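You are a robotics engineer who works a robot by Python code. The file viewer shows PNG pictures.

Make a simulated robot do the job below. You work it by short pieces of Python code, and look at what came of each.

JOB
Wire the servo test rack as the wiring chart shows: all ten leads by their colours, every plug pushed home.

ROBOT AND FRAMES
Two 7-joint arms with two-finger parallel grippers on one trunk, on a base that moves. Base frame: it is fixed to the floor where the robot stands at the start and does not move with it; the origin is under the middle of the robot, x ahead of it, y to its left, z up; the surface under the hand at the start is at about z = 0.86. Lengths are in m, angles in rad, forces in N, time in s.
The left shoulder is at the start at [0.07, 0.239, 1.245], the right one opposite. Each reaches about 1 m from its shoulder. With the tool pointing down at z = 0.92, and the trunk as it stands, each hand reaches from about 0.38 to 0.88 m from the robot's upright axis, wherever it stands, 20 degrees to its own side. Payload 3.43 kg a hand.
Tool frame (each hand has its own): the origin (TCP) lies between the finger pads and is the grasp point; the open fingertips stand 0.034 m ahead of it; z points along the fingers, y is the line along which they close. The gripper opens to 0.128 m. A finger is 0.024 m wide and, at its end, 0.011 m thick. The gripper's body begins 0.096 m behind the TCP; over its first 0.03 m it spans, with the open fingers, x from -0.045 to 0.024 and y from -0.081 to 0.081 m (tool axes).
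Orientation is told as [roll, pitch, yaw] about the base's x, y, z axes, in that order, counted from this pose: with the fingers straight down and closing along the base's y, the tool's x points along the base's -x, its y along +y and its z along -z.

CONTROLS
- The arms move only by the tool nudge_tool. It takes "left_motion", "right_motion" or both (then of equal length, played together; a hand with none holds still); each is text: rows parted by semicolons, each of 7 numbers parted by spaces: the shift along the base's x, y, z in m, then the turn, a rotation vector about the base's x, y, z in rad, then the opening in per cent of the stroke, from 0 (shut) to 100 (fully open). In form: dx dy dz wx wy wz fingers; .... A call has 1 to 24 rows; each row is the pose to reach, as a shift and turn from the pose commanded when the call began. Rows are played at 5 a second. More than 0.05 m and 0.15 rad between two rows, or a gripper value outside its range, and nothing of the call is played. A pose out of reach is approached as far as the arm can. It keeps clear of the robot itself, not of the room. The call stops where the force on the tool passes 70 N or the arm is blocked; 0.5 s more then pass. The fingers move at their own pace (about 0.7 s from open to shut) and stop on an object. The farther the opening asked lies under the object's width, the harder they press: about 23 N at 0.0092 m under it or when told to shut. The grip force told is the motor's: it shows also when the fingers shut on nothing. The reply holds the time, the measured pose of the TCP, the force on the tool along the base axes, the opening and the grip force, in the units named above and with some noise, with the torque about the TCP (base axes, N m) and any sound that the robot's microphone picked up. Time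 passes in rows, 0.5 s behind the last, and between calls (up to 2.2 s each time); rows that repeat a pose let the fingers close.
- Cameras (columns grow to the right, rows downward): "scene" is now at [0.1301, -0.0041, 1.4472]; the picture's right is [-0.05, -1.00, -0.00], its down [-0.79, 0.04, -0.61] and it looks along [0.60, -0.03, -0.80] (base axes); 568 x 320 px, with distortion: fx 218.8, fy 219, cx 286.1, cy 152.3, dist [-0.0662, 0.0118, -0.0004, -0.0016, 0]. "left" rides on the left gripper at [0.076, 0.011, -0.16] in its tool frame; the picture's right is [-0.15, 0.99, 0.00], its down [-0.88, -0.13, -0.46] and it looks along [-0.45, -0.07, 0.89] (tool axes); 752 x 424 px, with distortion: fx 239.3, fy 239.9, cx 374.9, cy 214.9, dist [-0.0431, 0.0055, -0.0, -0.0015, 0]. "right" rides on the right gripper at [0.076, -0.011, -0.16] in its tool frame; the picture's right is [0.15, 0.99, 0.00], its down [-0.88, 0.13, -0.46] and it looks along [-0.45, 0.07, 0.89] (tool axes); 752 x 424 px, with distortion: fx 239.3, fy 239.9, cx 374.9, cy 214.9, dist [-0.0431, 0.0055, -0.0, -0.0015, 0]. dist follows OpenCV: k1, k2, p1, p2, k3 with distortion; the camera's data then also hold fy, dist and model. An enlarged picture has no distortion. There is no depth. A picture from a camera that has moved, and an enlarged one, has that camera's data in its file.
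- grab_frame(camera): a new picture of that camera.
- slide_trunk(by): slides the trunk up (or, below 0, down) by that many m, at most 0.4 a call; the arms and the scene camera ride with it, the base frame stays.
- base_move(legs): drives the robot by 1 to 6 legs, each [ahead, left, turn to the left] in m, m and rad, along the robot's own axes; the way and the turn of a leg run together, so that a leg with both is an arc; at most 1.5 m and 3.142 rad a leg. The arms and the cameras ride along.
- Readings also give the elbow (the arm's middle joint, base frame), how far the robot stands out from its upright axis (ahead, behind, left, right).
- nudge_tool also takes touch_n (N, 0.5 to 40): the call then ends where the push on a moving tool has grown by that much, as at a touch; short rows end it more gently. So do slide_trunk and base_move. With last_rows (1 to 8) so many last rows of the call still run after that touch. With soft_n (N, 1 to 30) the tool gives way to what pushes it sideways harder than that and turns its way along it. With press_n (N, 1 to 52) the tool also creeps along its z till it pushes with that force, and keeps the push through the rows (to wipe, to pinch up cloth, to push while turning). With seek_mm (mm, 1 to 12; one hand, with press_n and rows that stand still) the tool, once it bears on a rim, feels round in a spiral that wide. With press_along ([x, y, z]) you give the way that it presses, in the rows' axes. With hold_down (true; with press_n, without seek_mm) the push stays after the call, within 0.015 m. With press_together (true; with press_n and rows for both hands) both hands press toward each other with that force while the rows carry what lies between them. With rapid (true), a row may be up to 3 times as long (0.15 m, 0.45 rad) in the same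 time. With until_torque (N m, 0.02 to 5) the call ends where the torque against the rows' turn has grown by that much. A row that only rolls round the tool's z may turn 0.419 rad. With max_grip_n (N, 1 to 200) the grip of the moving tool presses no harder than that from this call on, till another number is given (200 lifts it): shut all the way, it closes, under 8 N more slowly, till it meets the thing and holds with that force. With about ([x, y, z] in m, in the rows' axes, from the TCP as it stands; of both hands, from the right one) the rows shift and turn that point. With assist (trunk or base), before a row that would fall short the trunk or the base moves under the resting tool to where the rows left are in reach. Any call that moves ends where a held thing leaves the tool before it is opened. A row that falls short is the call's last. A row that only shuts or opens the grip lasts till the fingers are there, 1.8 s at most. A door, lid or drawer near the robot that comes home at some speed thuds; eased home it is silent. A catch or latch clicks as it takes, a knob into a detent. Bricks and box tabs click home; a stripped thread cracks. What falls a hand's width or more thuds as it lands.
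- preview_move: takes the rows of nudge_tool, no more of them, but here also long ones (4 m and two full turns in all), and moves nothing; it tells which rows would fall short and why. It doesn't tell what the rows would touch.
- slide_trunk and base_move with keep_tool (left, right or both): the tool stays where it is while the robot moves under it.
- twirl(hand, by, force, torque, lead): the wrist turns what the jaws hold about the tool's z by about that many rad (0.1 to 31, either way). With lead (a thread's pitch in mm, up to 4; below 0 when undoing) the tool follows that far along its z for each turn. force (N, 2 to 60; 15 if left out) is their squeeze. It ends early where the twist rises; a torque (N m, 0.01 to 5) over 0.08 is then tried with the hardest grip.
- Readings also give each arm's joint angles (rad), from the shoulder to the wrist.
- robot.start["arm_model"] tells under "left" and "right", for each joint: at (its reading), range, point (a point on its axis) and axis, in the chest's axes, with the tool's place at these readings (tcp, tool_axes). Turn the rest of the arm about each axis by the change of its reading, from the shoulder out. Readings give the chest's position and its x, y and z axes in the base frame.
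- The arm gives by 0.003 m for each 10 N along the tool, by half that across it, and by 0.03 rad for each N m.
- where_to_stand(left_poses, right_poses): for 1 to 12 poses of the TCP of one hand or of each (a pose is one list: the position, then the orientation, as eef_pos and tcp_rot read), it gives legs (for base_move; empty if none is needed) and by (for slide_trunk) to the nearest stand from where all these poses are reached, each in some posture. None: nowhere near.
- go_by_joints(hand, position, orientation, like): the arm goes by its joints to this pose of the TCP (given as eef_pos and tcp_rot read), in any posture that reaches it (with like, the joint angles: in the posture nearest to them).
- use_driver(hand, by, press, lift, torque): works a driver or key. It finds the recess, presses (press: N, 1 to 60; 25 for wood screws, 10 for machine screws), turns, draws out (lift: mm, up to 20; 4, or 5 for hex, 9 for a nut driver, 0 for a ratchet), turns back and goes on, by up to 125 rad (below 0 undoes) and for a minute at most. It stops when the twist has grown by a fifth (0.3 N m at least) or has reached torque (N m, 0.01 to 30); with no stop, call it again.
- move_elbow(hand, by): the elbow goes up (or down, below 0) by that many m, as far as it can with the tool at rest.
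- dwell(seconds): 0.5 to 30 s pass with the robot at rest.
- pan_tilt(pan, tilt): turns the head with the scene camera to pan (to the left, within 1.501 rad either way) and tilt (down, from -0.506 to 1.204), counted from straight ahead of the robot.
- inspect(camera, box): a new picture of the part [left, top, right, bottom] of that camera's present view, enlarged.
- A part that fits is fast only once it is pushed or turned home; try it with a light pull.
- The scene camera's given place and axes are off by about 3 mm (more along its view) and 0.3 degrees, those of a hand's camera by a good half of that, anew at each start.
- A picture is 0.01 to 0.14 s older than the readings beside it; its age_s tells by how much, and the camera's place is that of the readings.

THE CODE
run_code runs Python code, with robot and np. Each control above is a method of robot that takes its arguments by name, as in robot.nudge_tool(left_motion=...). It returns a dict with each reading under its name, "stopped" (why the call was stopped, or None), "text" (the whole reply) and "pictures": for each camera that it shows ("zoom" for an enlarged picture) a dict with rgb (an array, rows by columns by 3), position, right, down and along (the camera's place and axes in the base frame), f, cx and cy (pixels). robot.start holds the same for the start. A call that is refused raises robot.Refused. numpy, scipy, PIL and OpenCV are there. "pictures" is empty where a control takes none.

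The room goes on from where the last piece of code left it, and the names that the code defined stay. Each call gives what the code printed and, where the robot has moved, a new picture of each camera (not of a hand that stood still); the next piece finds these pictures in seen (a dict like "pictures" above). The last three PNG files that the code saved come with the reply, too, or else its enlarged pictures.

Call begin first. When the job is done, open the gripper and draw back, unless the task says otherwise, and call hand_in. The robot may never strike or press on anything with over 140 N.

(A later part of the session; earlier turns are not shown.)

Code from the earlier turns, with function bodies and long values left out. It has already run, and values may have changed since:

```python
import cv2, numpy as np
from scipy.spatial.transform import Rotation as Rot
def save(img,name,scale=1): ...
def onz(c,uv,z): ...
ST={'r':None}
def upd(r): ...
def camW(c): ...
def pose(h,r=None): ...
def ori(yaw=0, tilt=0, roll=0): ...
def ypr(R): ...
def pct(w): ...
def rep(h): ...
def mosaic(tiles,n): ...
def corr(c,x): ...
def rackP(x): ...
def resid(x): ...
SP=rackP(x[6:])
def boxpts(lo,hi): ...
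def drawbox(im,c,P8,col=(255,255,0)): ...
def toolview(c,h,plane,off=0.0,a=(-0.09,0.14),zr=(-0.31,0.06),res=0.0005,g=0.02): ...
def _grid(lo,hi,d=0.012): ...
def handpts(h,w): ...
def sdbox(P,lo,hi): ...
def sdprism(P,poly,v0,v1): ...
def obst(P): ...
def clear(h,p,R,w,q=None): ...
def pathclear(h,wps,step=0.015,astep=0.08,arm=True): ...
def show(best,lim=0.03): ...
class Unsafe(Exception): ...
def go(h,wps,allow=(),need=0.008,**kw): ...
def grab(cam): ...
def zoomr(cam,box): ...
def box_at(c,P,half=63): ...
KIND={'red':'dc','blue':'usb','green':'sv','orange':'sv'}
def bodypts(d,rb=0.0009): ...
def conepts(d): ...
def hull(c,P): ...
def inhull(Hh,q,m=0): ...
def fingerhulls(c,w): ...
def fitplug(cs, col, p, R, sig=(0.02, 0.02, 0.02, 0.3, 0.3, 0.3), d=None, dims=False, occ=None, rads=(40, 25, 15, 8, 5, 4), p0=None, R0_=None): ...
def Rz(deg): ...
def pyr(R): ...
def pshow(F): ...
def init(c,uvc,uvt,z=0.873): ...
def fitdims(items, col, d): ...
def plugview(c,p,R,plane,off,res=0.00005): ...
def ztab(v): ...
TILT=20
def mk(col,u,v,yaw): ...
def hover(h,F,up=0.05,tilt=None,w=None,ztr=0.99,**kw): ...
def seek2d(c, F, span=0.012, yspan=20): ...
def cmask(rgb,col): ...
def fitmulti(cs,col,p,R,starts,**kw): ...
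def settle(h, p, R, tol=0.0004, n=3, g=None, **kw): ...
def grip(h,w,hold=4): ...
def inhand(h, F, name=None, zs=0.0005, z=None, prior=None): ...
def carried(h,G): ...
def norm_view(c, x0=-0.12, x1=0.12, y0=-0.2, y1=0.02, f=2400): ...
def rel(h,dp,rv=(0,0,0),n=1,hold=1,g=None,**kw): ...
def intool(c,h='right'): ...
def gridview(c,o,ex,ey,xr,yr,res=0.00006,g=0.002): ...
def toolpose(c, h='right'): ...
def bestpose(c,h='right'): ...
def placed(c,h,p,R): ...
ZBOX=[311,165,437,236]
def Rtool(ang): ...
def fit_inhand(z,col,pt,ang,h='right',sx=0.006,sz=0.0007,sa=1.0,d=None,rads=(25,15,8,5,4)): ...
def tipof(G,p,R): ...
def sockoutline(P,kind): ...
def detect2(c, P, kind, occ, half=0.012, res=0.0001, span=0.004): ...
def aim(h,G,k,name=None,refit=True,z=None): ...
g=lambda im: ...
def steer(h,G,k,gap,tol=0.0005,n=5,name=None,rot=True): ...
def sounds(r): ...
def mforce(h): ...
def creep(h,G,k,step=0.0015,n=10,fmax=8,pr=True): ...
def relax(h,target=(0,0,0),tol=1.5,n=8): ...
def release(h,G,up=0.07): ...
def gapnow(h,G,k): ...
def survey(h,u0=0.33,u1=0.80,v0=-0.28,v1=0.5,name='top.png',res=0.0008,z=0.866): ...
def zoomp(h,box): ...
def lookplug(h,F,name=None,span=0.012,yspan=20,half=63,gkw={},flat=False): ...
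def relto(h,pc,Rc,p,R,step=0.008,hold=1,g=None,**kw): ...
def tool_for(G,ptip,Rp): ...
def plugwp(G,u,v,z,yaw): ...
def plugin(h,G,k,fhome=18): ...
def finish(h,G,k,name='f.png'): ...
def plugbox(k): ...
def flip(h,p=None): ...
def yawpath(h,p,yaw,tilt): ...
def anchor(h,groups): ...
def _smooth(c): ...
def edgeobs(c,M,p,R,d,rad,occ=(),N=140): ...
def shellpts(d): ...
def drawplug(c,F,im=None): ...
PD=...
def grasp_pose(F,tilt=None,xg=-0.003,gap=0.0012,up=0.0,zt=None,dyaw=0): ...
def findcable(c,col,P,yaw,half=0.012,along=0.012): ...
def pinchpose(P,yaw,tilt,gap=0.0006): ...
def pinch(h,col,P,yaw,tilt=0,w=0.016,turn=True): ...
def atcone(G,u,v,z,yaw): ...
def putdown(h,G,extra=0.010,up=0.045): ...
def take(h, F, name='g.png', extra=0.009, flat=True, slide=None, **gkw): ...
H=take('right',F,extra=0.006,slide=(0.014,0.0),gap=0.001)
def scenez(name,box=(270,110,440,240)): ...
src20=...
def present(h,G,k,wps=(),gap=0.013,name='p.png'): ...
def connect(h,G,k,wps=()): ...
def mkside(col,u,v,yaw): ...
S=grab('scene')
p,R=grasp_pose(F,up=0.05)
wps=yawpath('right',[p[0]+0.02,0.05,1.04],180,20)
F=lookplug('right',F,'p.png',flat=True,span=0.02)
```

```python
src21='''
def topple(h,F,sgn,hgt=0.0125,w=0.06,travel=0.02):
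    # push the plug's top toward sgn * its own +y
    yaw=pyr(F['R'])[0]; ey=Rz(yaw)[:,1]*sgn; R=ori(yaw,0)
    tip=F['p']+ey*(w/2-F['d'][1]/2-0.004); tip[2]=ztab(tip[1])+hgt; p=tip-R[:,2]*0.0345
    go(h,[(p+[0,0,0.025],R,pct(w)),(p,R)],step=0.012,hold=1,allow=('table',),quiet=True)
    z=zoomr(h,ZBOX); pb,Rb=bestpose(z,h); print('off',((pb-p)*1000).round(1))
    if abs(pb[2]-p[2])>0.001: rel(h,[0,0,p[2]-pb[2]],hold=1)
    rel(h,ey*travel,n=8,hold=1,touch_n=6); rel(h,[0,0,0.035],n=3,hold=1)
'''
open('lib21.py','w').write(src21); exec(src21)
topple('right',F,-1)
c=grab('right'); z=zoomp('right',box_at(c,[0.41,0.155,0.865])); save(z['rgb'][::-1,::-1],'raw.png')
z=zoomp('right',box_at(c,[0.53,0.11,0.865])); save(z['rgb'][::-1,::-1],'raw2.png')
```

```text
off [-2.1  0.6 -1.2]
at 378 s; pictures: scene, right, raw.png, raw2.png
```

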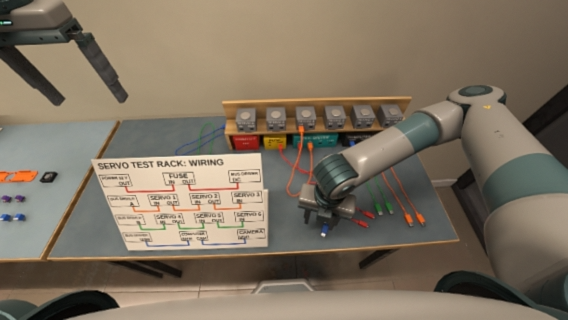

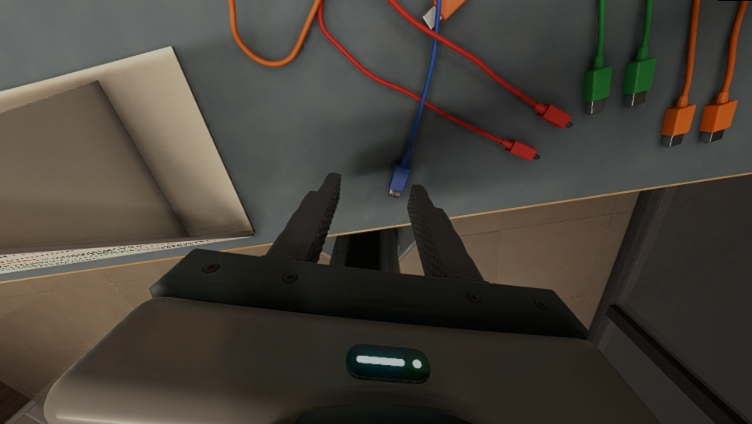

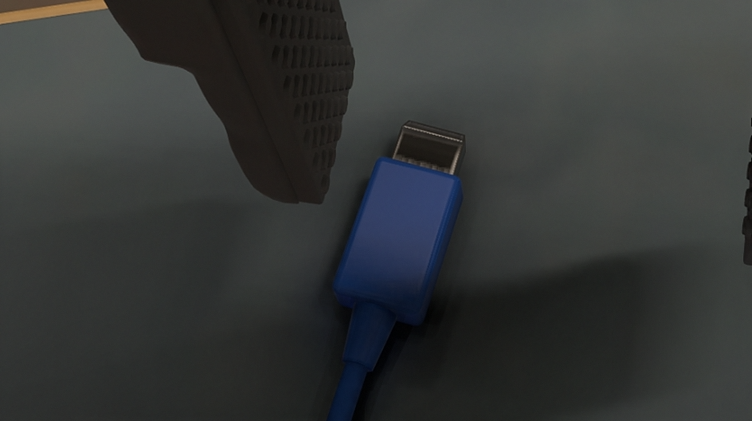

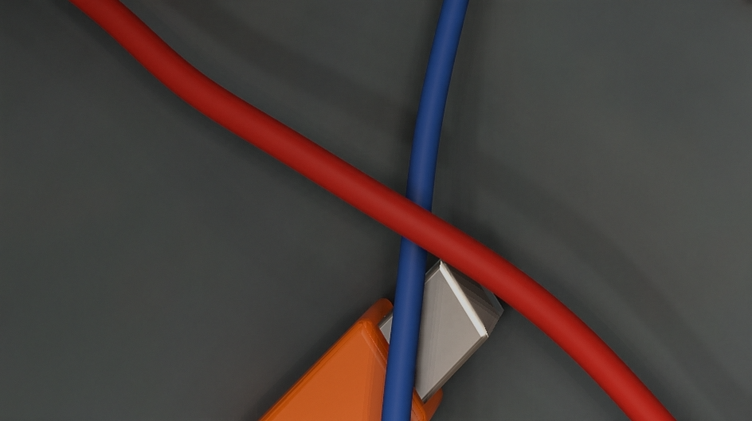

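```python
F=mk('red',0.456,0.008,-122); gk=dict(tilt=16)
p,R=grasp_pose(F,up=0.045,**gk)
go('right',[([0.43,0.13,1.0],None)],quiet=True,allow=('table',))
wps=yawpath('right',[p[0],p[1],1.0],-122,16)
go('right',[(a,b,pct(0.022)) for a,b in wps]+[(p,R)],hold=1,allow=('table',))
F=lookplug('right',F,'p.png',flat=True,gkw=gk)
```

```text
right hand would fall short: row 1 (row 1: joint 4 at its end (1 is at the shoulder); short by 0.01 m and 0.0 rad; the last pose is in reach with the trunk moved by 0.05 m; with assist the robot looks for a place from which the rows are in reach)
Traceback (most recent call last):
  File "code74", line 4, in <module>
    go('right',[([0.43,0.13,1.0],None)],quiet=True,allow=('table',))
    ~~^^^^^^^^^^^^^^^^^^^^^^^^^^^^^^^^^^^^^^^^^^^^^^^^^^^^^^^^^^^^^^
Unsafe: reach
at 378 s; pictures: scene
```

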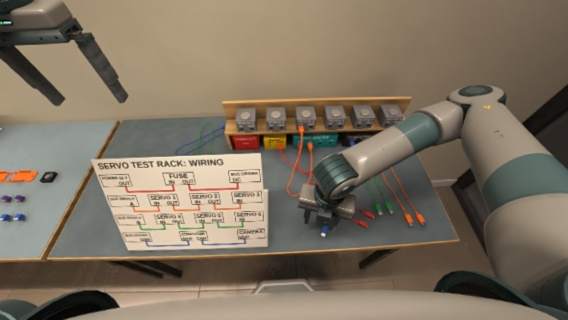

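```python
r=upd(robot.slide_trunk(by=0.06)); print(r['trunk travel left (down, up)']); rep('right')
wps=yawpath('right',[p[0]+0.01,p[1],0.98],-122,16)
go('right',[(a,b,pct(0.022)) for a,b in wps]+[(p,R)],hold=1,allow=('table',))
F=lookplug('right',F,'p.png',flat=True,gkw=gk)
```

```text
[-0.887, 0.053]
right t=380 p [0.4223 0.1825 1.0025] ypr [162.5   0.1   0.1] F [-0.6  0.7 -0.1] w 0.06 g 0.0 elb [ 0.52 -0.13  1.3 ] q [ 1.33  0.52 -1.94  2.42 -2.08  1.43  2.29]
clearance {}
right t=383 p [0.4633 0.0178 0.943 ] ypr [-122.3   16.    -0.2] F [-0.3 -0.1  0.6] w 0.0223 g 0.1 elb [ 0.48 -0.22  1.35] q [ 1.45  0.75 -2.2   2.18 -1.95  1.3   0.55]
red p [0.4547 0.0061 0.867 ] yaw/up/roll [-122.4   -0.    -0.3] n 125 inl 125 rms 0.38
at 383 s; pictures: scene, right, left, p.png
```

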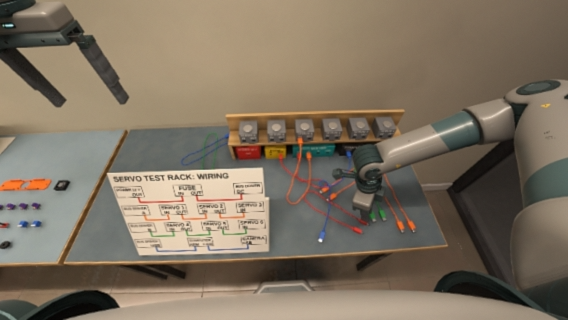

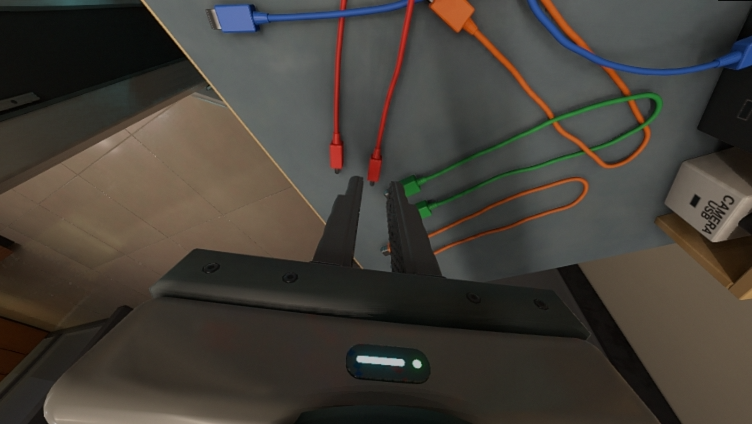

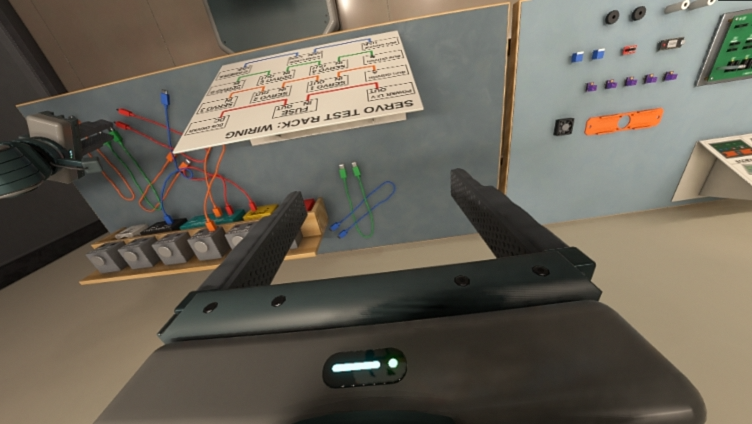

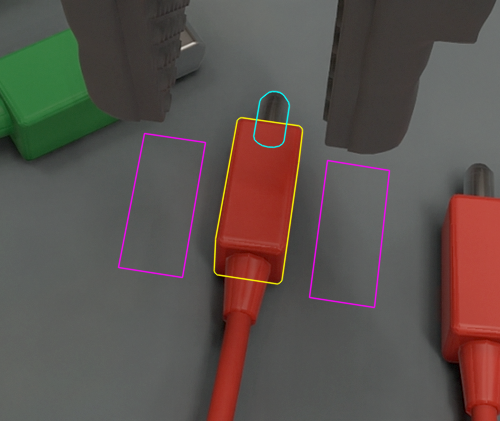

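```python
H=take('right',F,**gk); print(H['ok'])
if H['ok']:
    go('right',[plugwp(H,*w) for w in [(0.452,0.002,0.89,-122),(0.47,-0.01,0.96,-100),(0.53,0.0,1.02,-55),(0.58,0.06,1.04,-5),(0.61,0.16,1.04,40)]],step=0.015,astep=0.08,hold=2,allow=('table',))
    scenez('s.png',(250,130,420,260))
```

```text
clearance {'finger/table': 2}
red p [0.4556 0.0056 0.8671] yaw/up/roll [-122.7   -0.    -0.3] n 125 inl 125 rms 0.47
F at table [-0.4 -0.3 -0.3] width 0.0108 grip 22.8 tip off aim mm [-1.4 -0.3  0.4]
in hand mm [-2.8  0.  34.2] ang 15.9 shift [0.6 0. ] nf/nr 38 8 rms 0.49
True
clearance {'finger/table': 14}
right t=396 p [0.6007 0.1523 1.0715] ypr [39.6 15.9 -0.1] F [-0.4 -0.5 -0.3] w 0.0108 g 23.1 elb [ 0.51 -0.19  1.46] q [ 1.76  0.66 -2.16  2.2  -2.    0.94 -2.15]
at 396 s; pictures: scene, right, g.png, s.png
```

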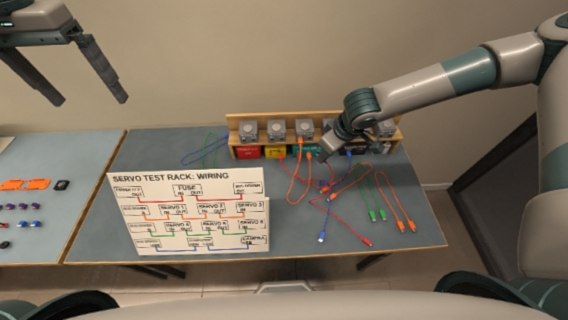

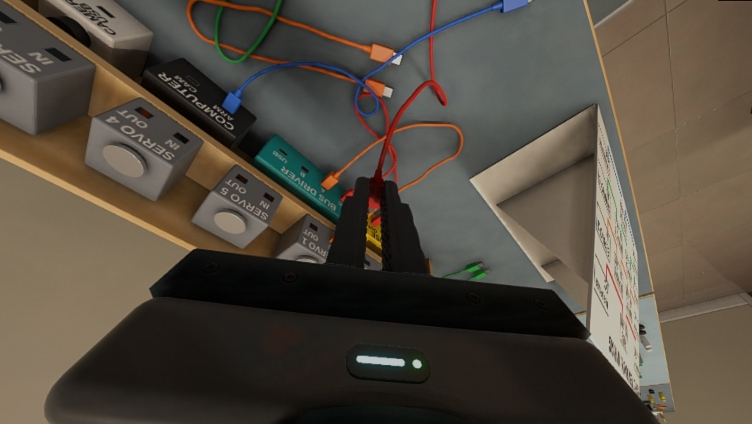

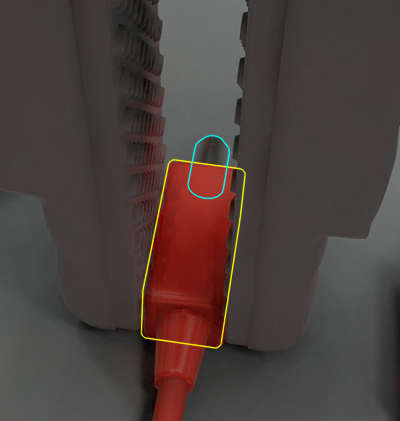

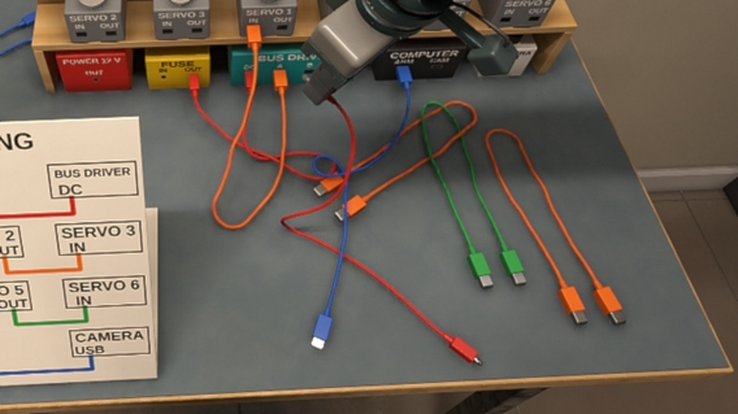

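```python
wps=[plugwp(H,*w) for w in [(0.645,0.29,1.02,55),(0.675,0.37,0.96,50),(0.69,0.41,0.915,30),(0.70,0.423,0.90,0)]]
go('right',wps,step=0.012,astep=0.07,hold=2,allow=('table','plug'))
p,R=pose('right'); show(clear('right',p,R,0.012,np.array(ST['r']['right_joint angles'])),0.05)
scenez('s.png',(200,110,400,260))
```

```text
clearance {}
right t=404 p [0.6872 0.4233 0.9309] ypr [ 0.2 16.  -0.3] F [-0.5  0.4 -0.4] w 0.0108 g 22.6 elb [0.57 0.13 1.31] q [ 1.38 -0.09 -2.03  1.33 -1.98  1.1  -1.5 ]
clearance {'cam/chart': 31, 'finger/table': 34, 'finger/rack': 37, 'body/rack': 39, 'forearm/chart': 41, 'wrist/chart': 43}
at 404 s; pictures: scene, right, s.png
```

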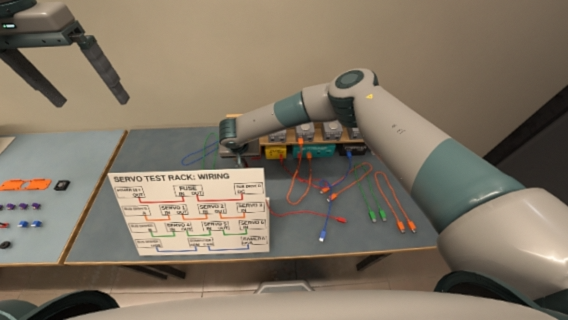

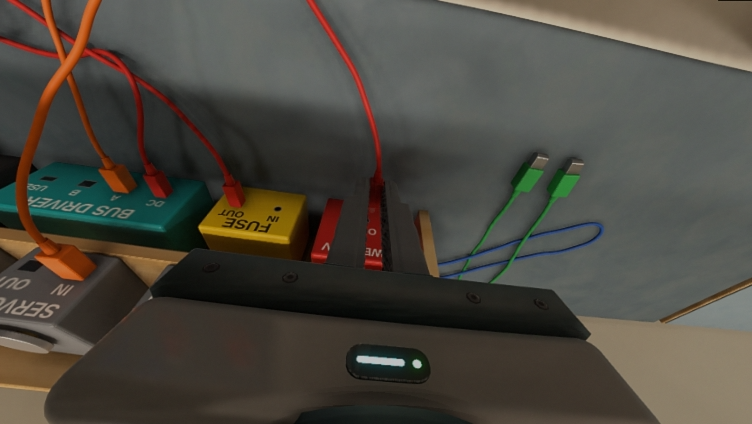

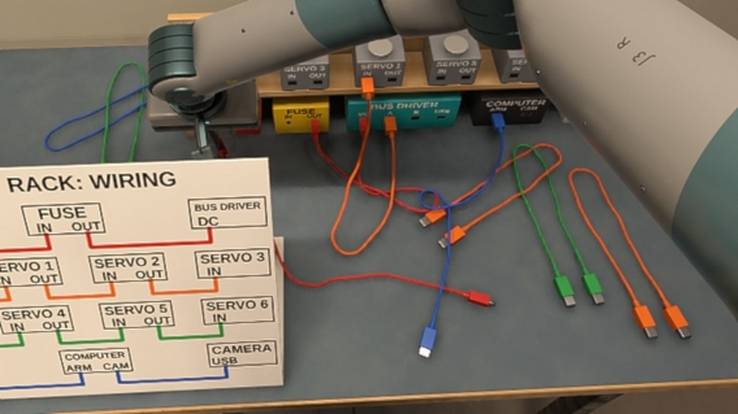

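```python
p,R=tool_for(H,SP['P']+[-0.013,0,0],np.eye(3))
go('right',[(p,R)],step=0.008,hold=1,allow=('table','plug'))
e,s=steer('right',H,'P',0.0055,name='p.png')
```

```text
clearance {}
right t=405 p [0.6978 0.4229 0.9193] ypr [ 0.1 16.   0.1] F [1.1 0.2 0. ] w 0.0108 g 22.4 elb [0.56 0.13 1.31] q [ 1.36 -0.1  -2.03  1.28 -1.98  1.08 -1.54]
P gap 13.8  dv -3.1  dz -0.4 mm score 0.38 sock-model [-3.2  1. ] plug ypr [0.2 0.  0.1] F [1.1 0.2 0. ]
P gap 5.4  dv -0.5  dz -0.2 mm score 0.68 sock-model [-3.   1.5] plug ypr [ 0.1 -0.1  0.2] F [-0.5 -0.5 -0.4]
at 406 s; pictures: scene, right, p.png
```

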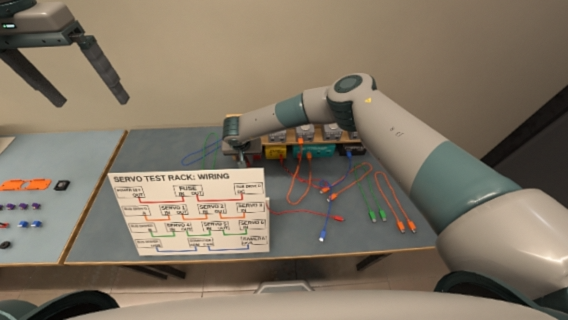

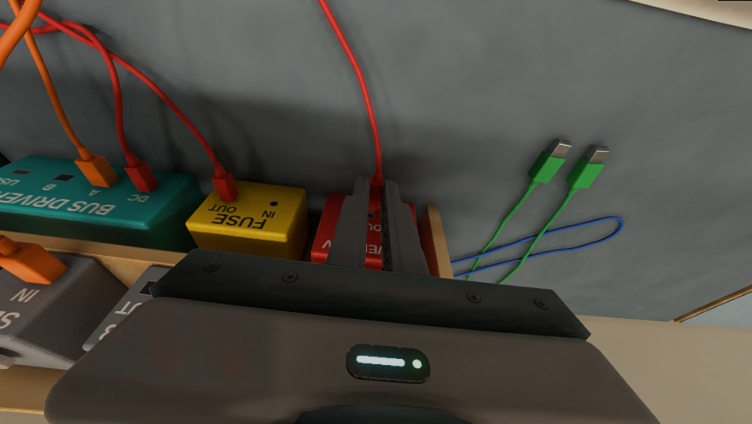

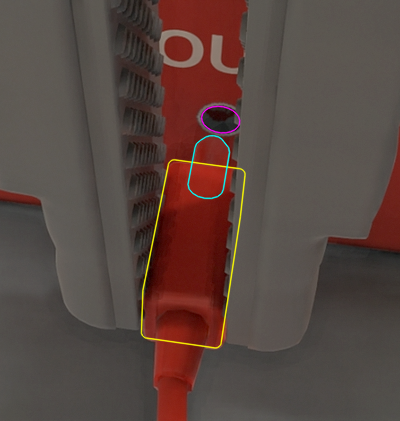

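```python
ok=plugin('right',H,'P')
if ok:
    release('right',H,up=0.05); plugbox('P'); c=grab('right'); z=zoomp('right',box_at(c,SP['P']+[-0.015,0,0])); save(z['rgb'][::-1,::-1][:,126:626],'f.png')
    p,R=pose('right'); show(clear('right',p,R,0.02,np.array(ST['r']['right_joint angles'])),0.05)
```

```text
gap:F  2.1:-0,-0,-0 | 1.6:-2,-0,2 | 2.5:-6,-1,2 | 2.5:-8,-4,5
NOT ENTERED
at 408 s; pictures: scene, right
```

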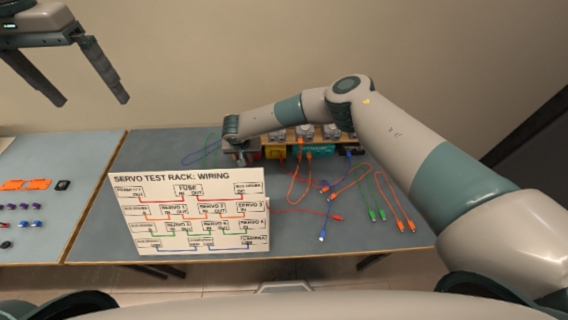

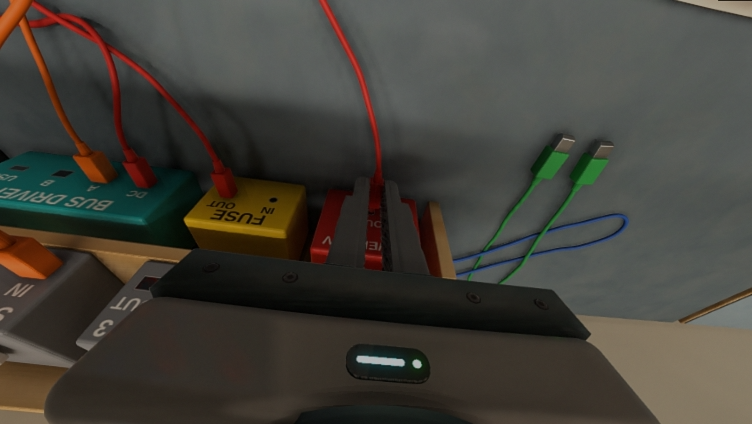

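```python
SP['P']=SP['P']+[-0.0027,-0.002,0.002]
_=aim('right',H,'P','c.png',refit=False)
rel('right',[-0.009,0,0],n=3,hold=2)
e,s=steer('right',H,'P',0.005,name='p.png')
```

```text
P gap -1.0  dv -0.6  dz 2.1 mm score 0.40 sock-model [-1.4  2.3] plug ypr [ 0.  -0.4 -0.2] F [-8.  -4.4  4.9]
P gap 2.6  dv -2.1  dz 4.6 mm score 0.58 sock-model [-2.2  2.6] plug ypr [-0.1  0.   0.3] F [-0.1  0.4 -1.4]
P gap 5.2  dv -0.0  dz -0.5 mm score 0.71 sock-model [-1.5  2.7] plug ypr [-0.1 -0.   0.3] F [-0.  -0.8  0.4]
at 411 s; pictures: scene, right, c.png, p.png
```

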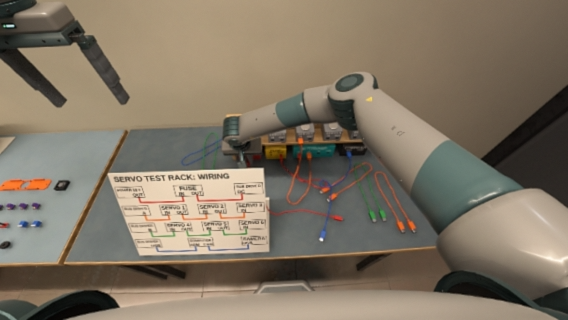

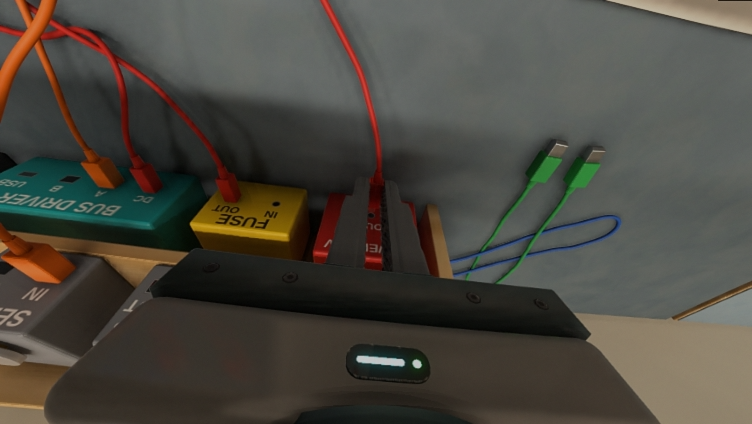

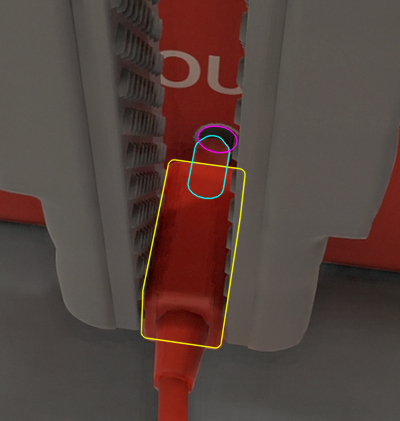

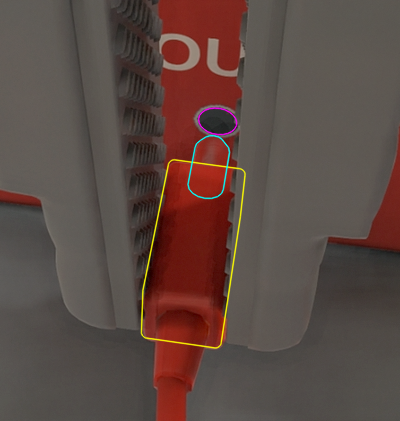

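```python
ok=plugin('right',H,'P')
if ok:
    release('right',H,up=0.05); plugbox('P'); c=grab('right'); z=zoomp('right',box_at(c,SP['P']+[-0.015,0,0])); save(z['rgb'][::-1,::-1][:,126:626],'f.png')
    p,R=pose('right'); show(clear('right',p,R,0.02,np.array(ST['r']['right_joint angles'])),0.05)
else: _=aim('right',H,'P','c.png',refit=False)
```

```text
gap:F  4.0:-0,-0,0 | 2.1:-0,0,0 | 1.5:-0,1,-0 | -2.2:-2,-1,-2 | -4.0:-5,-1,-1 | -3.6:-5,-1,-2 | -4.5:-8,-1,-1
gap:F  -8.4:-8,-0,-1 | -9.7:-8,-1,-1 | -9.9:-12,-1,-2 | -10.0:-16,-1,-1 | -10.0:-18,-2,-1 | -9.9:-22,-4,1
gap:F  -10.0:-1,0,0 | -10.0:3,-0,1
gap:F  -9.9:-2,-1,2 | -10.0:-8,-2,2 | -10.0:-11,-2,1 | -9.9:-14,-4,3
relaxed [-0.8  1.  -0.4]
right t=435 p [0.705  0.4184 0.9712] ypr [-0.1 15.8  0.2] F [-0.5 -0.4  0.3] w 0.0191 g 0.0 elb [0.57 0.12 1.34] q [ 1.46 -0.07 -2.    1.36 -1.91  1.12 -1.54]
clearance {'finger/rack': 13, 'cam/chart': 29, 'finger/plugP': 40, 'body/rack': 44}
at 435 s; pictures: scene, right, f.png
```

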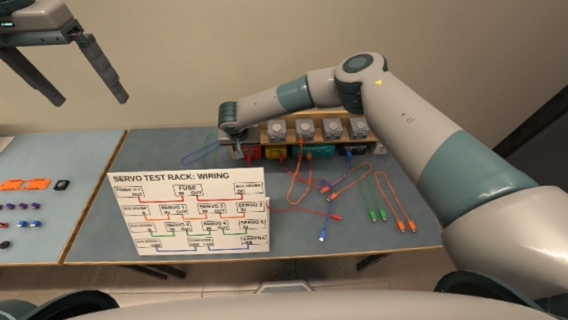

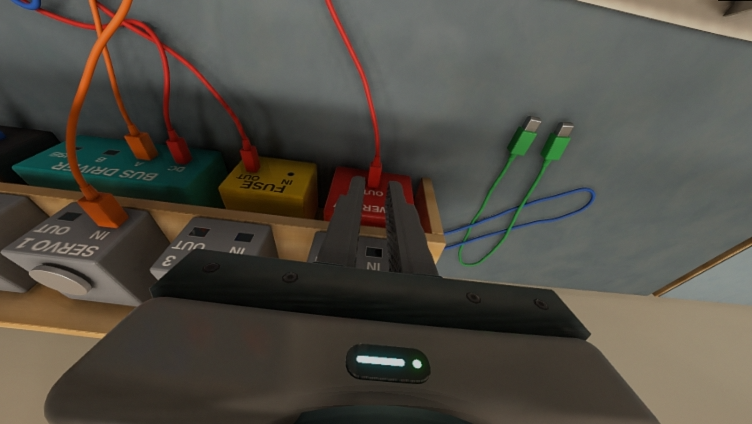

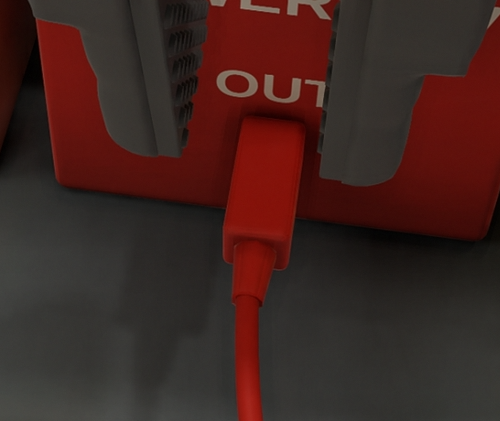

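```python
go('right',[([0.69,0.415,1.0],ori(0,8)),([0.68,0.40,1.08],ori(0,0)),([0.66,0.2,1.09],ori(0,0)),([0.60,0.08,1.06],ori(-20,0))],hold=1,allow=('plug',),step=0.03)
F=mk('blue',0.413,0.158,158)
p,R=grasp_pose(F,up=0.045)
wps=yawpath('right',[p[0]+0.03,0.08,1.02],158,20)
go('right',[(a,b,pct(0.028)) for a,b in wps]+[(p,R)],hold=1,allow=('table',))
F=lookplug('right',F,'p.png',flat=True,span=0.02)
scenez('s.png',(250,130,420,260))
```

```text
clearance {'finger/rack': 17}
right t=439 p [0.6006 0.0786 1.0612] ypr [-20.2   0.1   0.1] F [ 0.3  0.5 -0.7] w 0.0191 g 0.1 elb [ 0.48 -0.22  1.41] q [ 1.61  0.77 -1.96  2.06 -1.72  1.24 -1.48]
clearance {}
right t=447 p [0.4266 0.1514 0.9407] ypr [158.   20.1  -0.2] F [ 0.2  0.3 -0.6] w 0.028 g 0.0 elb [ 0.47 -0.2   1.27] q [ 1.19  0.71 -1.86  2.16 -1.78  1.19  1.85]
blue p [0.4201 0.1563 0.8653] yaw/up/roll [156.6   0.   -0.2] n 126 inl 126 rms 0.39
at 447 s; pictures: scene, right, p.png, s.png
```

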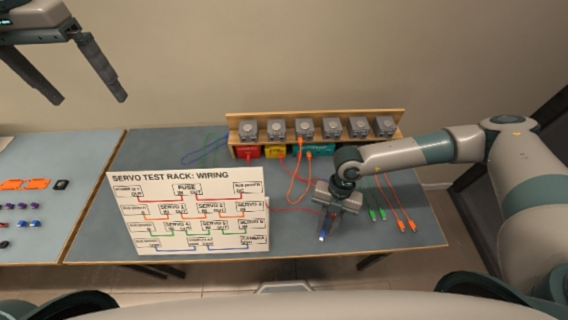

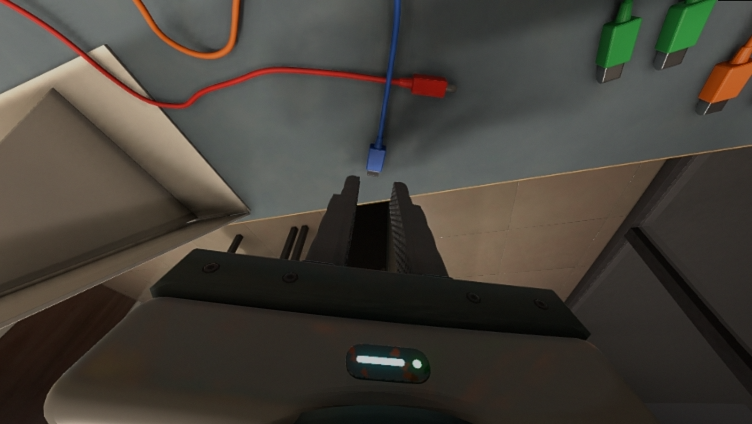

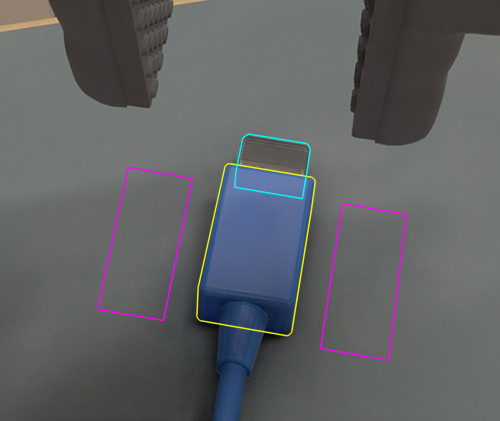

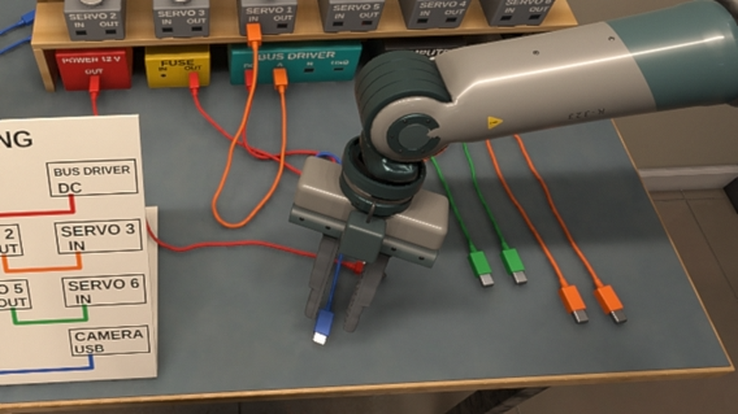

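```python
H=take('right',F,gap=0.001); print(H['ok'])
if H['ok']:
    go('right',[plugwp(H,*w) for w in [(0.42,0.156,0.89,157),(0.46,0.11,1.0,170),(0.51,0.07,1.10,205),(0.55,0.06,1.15,250),(0.58,0.07,1.15,300),(0.60,0.08,1.12,345),(0.60,0.09,1.05,360)]],step=0.015,astep=0.08,hold=2,allow=('table',))
    scenez('s.png',(250,110,420,240))
```

```text
clearance {'finger/table': 1}
blue p [0.4189 0.1564 0.8653] yaw/up/roll [156.7  -0.1  -0.1] n 126 inl 123 rms 0.48
F at table [-0.2 -0.3 -0.7] width 0.0148 grip 22.9 tip off aim mm [1.5 1.  1.2]
in hand mm [-2.6  0.  36.8] ang 19.9 shift [-0.7  0.1] nf/nr 56 28 rms 0.33
True
clearance {'finger/table': 15}
right t=464 p [0.5856 0.0901 1.084 ] ypr [ 0.4 19.9 -0.2] F [-0.5  0.5 -0.4] w 0.0148 g 22.9 elb [ 0.47 -0.24  1.39] q [ 1.56  0.82 -1.9   2.35 -2.18  1.36 -1.49]
at 464 s; pictures: scene, right, g.png, s.png
```

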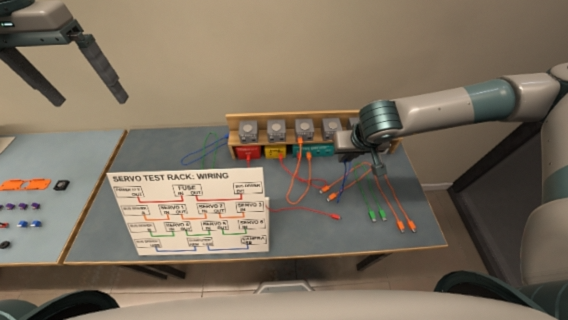

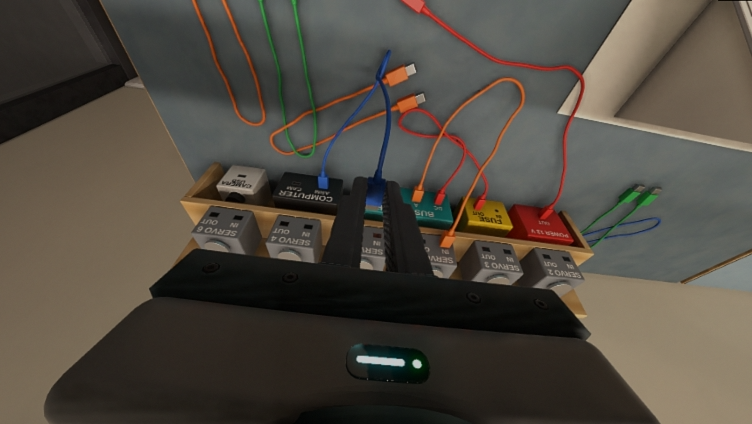

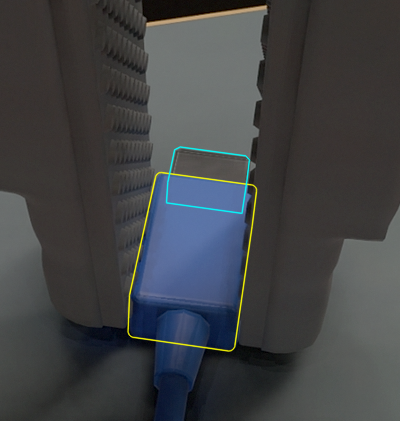

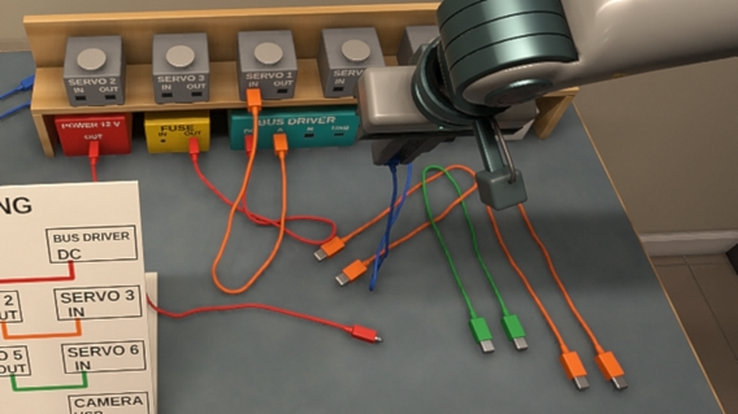

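```python
if connect('right',H,'USB',[(0.64,0.092,0.98,0)]):
    go('right',[([0.68,0.09,1.05],ori(0,10),100),([0.66,0.1,1.12],ori(0,-8))],hold=1,allow=('plug',))
    c=survey('right',v0=-0.28,v1=0.45,res=0.0007)
```

```text
clearance {}
right t=467 p [0.6936 0.0962 0.9216] ypr [-0.5 19.7  0.1] F [0.2 0.5 0. ] w 0.0148 g 23.0 elb [ 0.5  -0.18  1.31] q [ 1.33  0.65 -1.98  1.81 -2.31  1.04 -1.65]
in hand mm [-2.5  0.  36.8] ang 19.9 shift [-0.1  0. ] nf/nr 56 29 rms 0.39
USB gap 15.7  dv -1.1  dz 0.6 mm score 0.69 sock-model [ 1.1 -0.1] plug ypr [-0.4 -0.2 -0. ] F [0.2 0.5 0. ]
USB gap 5.5  dv 0.8  dz 0.4 mm score 0.87 sock-model [0.7 1.2] plug ypr [-0.3 -0.2  0. ] F [-0.5 -0.3  0. ]
USB gap 3.5  dv 0.7  dz 0.2 mm score 0.50 sock-model [0.9 2. ] plug ypr [-0.4 -0.2 -0. ] F [ 0.4 -0.4 -0.1]
USB gap 5.6  dv -0.1  dz -1.0 mm score 0.52 sock-model [ 0.7 -0.3] plug ypr [-0.3 -0.1 -0.1] F [-0.8 -0.4  0.8]
USB gap 5.3  dv -0.4  dz 0.9 mm score 0.73 sock-model [0.1 1.1] plug ypr [-0.4 -0.1 -0. ] F [ 0.6  0.1 -0.3]
USB gap 7.0  dv 0.2  dz -1.4 mm score 0.77 sock-model [ 0.1 -0.5] plug ypr [-0.4 -0.2  0. ] F [-0.8 -0.4  0. ]
NOT DONE USB
at 470 s; pictures: scene, right, p.png
```

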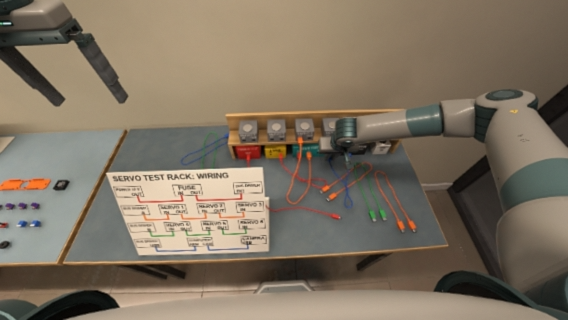

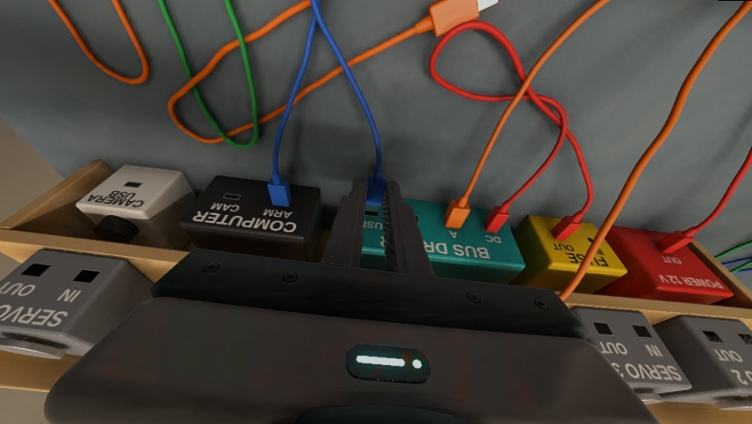

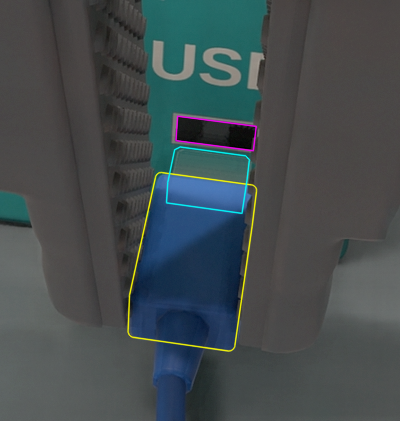

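```python
src22='''
def steer(h,G,k,gap,tol=0.0006,n=6,name=None):
    zs=[]
    for i in range(n+1):
        G,e,s,Pw=aim(h,G,k,name,refit=False)
        if s<0.3: print('socket not seen well'); return e,s
        zq=Pw['p'][2]+Pw['R'][2,0]*(G['d'][0]/2+G['d'][3])+e[2]; zs.append(zq); e=e.copy(); e[2]-=0.48*(zq-np.mean(zs))
        rv=Rot.from_matrix(Pw['R'].T).as_rotvec()
        if np.linalg.norm(rv)<0.012: rv=np.zeros(3)
        d=e-[gap,0,0]
        if i==n or (i>0 and np.abs(d[1:]).max()<tol and abs(d[0])<0.002 and not rv.any()): return e,s
        if abs(d[0])<0.002: d[0]=0
        d[1:]*=np.where(np.abs(d[1:])>0.003,1,np.where(np.abs(d[1:])<tol*0.6,0,0.75))
        p,R=pose(h); arm=tipof(G,p,R)-p
        d=d+arm-Rot.from_rotvec(rv).as_matrix()@arm
        if np.linalg.norm(d)>0.04 or np.linalg.norm(rv)>0.3: raise Unsafe('big step %s %s'%(d,rv))
        rel(h,d,rv,n=max(1,int(np.ceil(max(np.linalg.norm(d)/0.006,np.linalg.norm(rv)/0.05)))),hold=1)
def plugin(h,G,k,fhome=18):
    depth=G['d'][3]*1000
    for tr in range(3):
        gap,f=creep(h,G,k,step=0.002,n=9,fmax=7)
        if gap<=-2.2: break
        print('NOT ENTERED'); z=zoomr(h,ZBOX); p,R=bestpose(z,h); du=(tipof(G,p,R)[0]-SP[k][0])
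        _=aim(h,G,k,'c.png',refit=False,z=z); rel(h,[-0.010,0,0],n=3,hold=2)
        if tr==2: return False
        if abs(du)>0.0008: SP[k]=SP[k]+[du,0,-du]
        e,s=steer(h,G,k,0.0055,name='p.png')
        if s<0.3: return False
    gap,f=creep(h,G,k,step=0.002,n=14,fmax=fhome)
    if gap>-depth+1.8: print('NOT HOME'); return False
    relax(h); g1,f1=creep(h,G,k,step=-0.001,n=6,fmax=2.5)
    if g1>-depth+2.2 or f1[0]<2: print('PULL TEST?'); return False
    creep(h,G,k,step=0.0025,n=10,fmax=12); print('relaxed',relax(h).round(1)); return True
'''
open('lib22.py','w').write(src22); exec(src22)
e,s=steer('right',H,'USB',0.0055,name='p.png')
if plugin('right',H,'USB'):
    finish('right',H,'USB')
    go('right',[([0.68,0.09,1.05],ori(0,10),100),([0.66,0.1,1.12],ori(0,-8))],hold=1,allow=('plug',))
    c=survey('right',v0=-0.28,v1=0.45,res=0.0007)
```

```text
USB gap 7.0  dv 0.2  dz -1.4 mm score 0.77 sock-model [ 0.1 -0.5] plug ypr [-0.4 -0.2  0. ] F [-0.8 -0.4  0. ]
USB gap 5.7  dv 0.4  dz 0.2 mm score 0.77 sock-model [0.7 1.1] plug ypr [-0.4 -0.1 -0. ] F [-0.3  0.4 -0.6]
gap:F  2.2:-0,-0,-0 | 2.8:0,-0,-0 | -0.1:-0,0,1 | -1.0:-2,-1,-1 | -2.4:-4,1,2 | -3.0:-6,-0,2 | -4.1:-7,-1,2
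gap:F  -5.6:-11,-0,4 | -6.6:-9,-0,2 | -9.6:-10,-0,2 | -9.7:-16,-2,3 | -8.8:-19,-1,3
gap:F  -9.0:0,0,0 | -8.9:3,0,-1
gap:F  -8.9:-2,1,3 | -9.1:-5,-0,4 | -9.0:-12,0,6 | -9.0:-16,-1,6
relaxed [ 0.4  0.6 -0.1]
right t=496 p [0.6951 0.095  0.9902] ypr [-0.3 19.5  0.1] F [-0.2  0.5 -0.2] w 0.0228 g 0.0 elb [ 0.5  -0.19  1.35] q [ 1.44  0.69 -1.95  1.92 -2.21  1.11 -1.68]
blue p [0.7335 0.0942 0.8888] yaw/up/roll [ 0.3  0.3 -2.2] n 126 inl 126 rms 0.35
clearance {}
right t=498 p [0.6624 0.0996 1.1215] ypr [-0.1 -7.8  0.1] F [-0.2  1.   0.2] w 0.1279 g 0.1 elb [ 0.51 -0.18  1.43] q [ 1.68  0.65 -1.85  1.76 -1.41  1.4  -2.06]
at 498 s; pictures: scene, right, p.png, f.png, top.png
```

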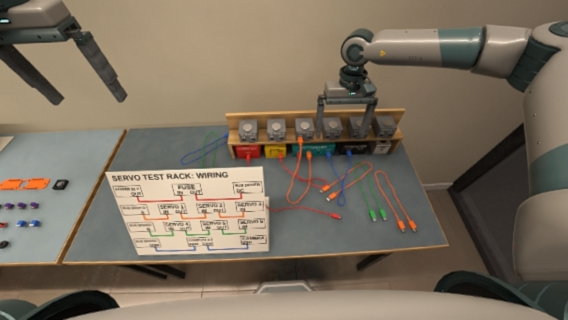

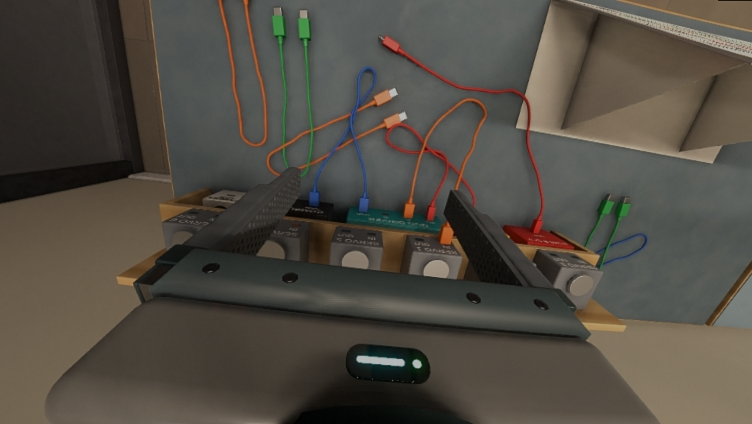

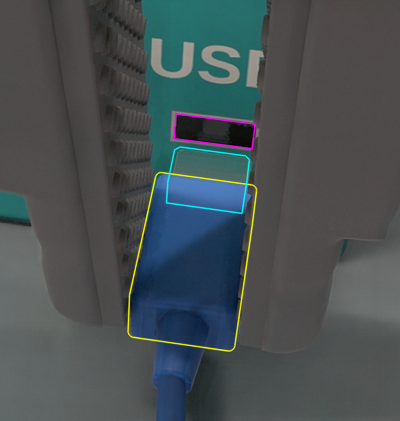

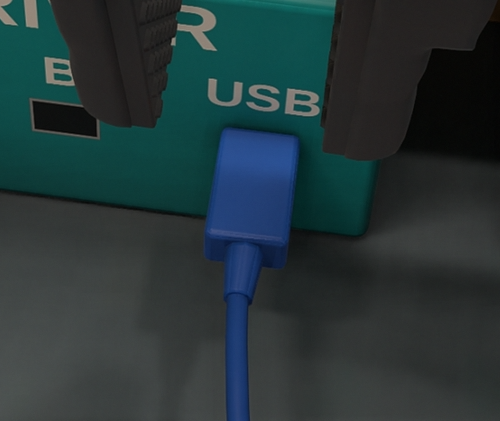

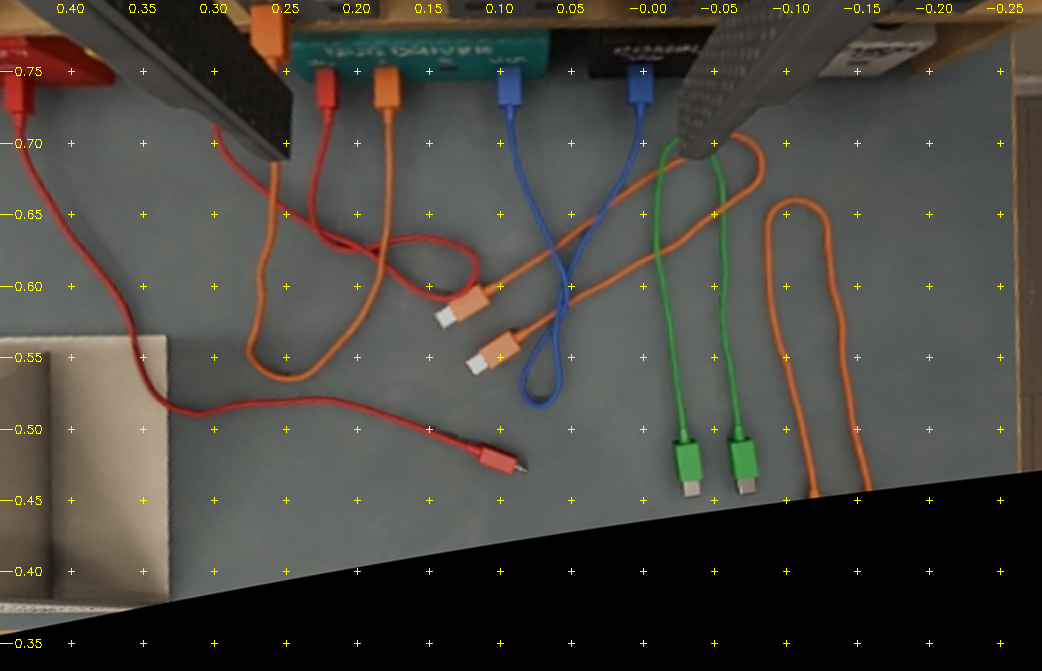

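```python
src23='''
def approach(h,F,gk={},ztr=1.04,via=None,w=None,up=0.045,span=0.015,name='p.png',flat=True):
    p,R=grasp_pose(F,up=up,**gk); w=w or F['d'][1]+0.012
    via=[p[0],p[1],ztr] if via is None else via
    wps=yawpath(h,via,ypr(R)[0],gk.get('tilt',TILT))
    go(h,[(a,b,pct(w)) for a,b in wps]+[(p,R)],hold=1,allow=('table',))
    return lookplug(h,F,name,flat=flat,span=span,gkw=gk)
'''
open('lib23.py','w').write(src23); exec(src23)
gk=dict(tilt=18)
F=approach('right',mk('red',0.478,0.10,-108),gk,via=[0.50,0.10,1.04])
if F['inl']>105: H=take('right',F,**gk); print(H['ok'])
```

```text
clearance {}
right t=502 p [0.48   0.1146 0.942 ] ypr [-107.9   18.2   -0.3] F [ 0.3  0.3 -0.4] w 0.0239 g 0.0 elb [ 0.53 -0.13  1.3 ] q [ 1.34  0.5  -2.04  2.11 -1.92  1.48  0.47]
red p [0.4791 0.1033 0.8666] yaw/up/roll [-111.6   -0.    -0.4] n 126 inl 126 rms 0.41
clearance {'finger/table': 2}
red p [0.4792 0.1032 0.8666] yaw/up/roll [-111.7   -0.1   -0.3] n 125 inl 119 rms 0.49
F at table [ 0.3 -0.8  0.1] width 0.0111 grip 23.5 tip off aim mm [-0.4  0.6 -0.3]
in hand mm [-4.1  0.  34.4] ang 17.8 shift [0.4 0. ] nf/nr 38 9 rms 0.42
True
at 506 s; pictures: scene, right, p.png, g.png
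```

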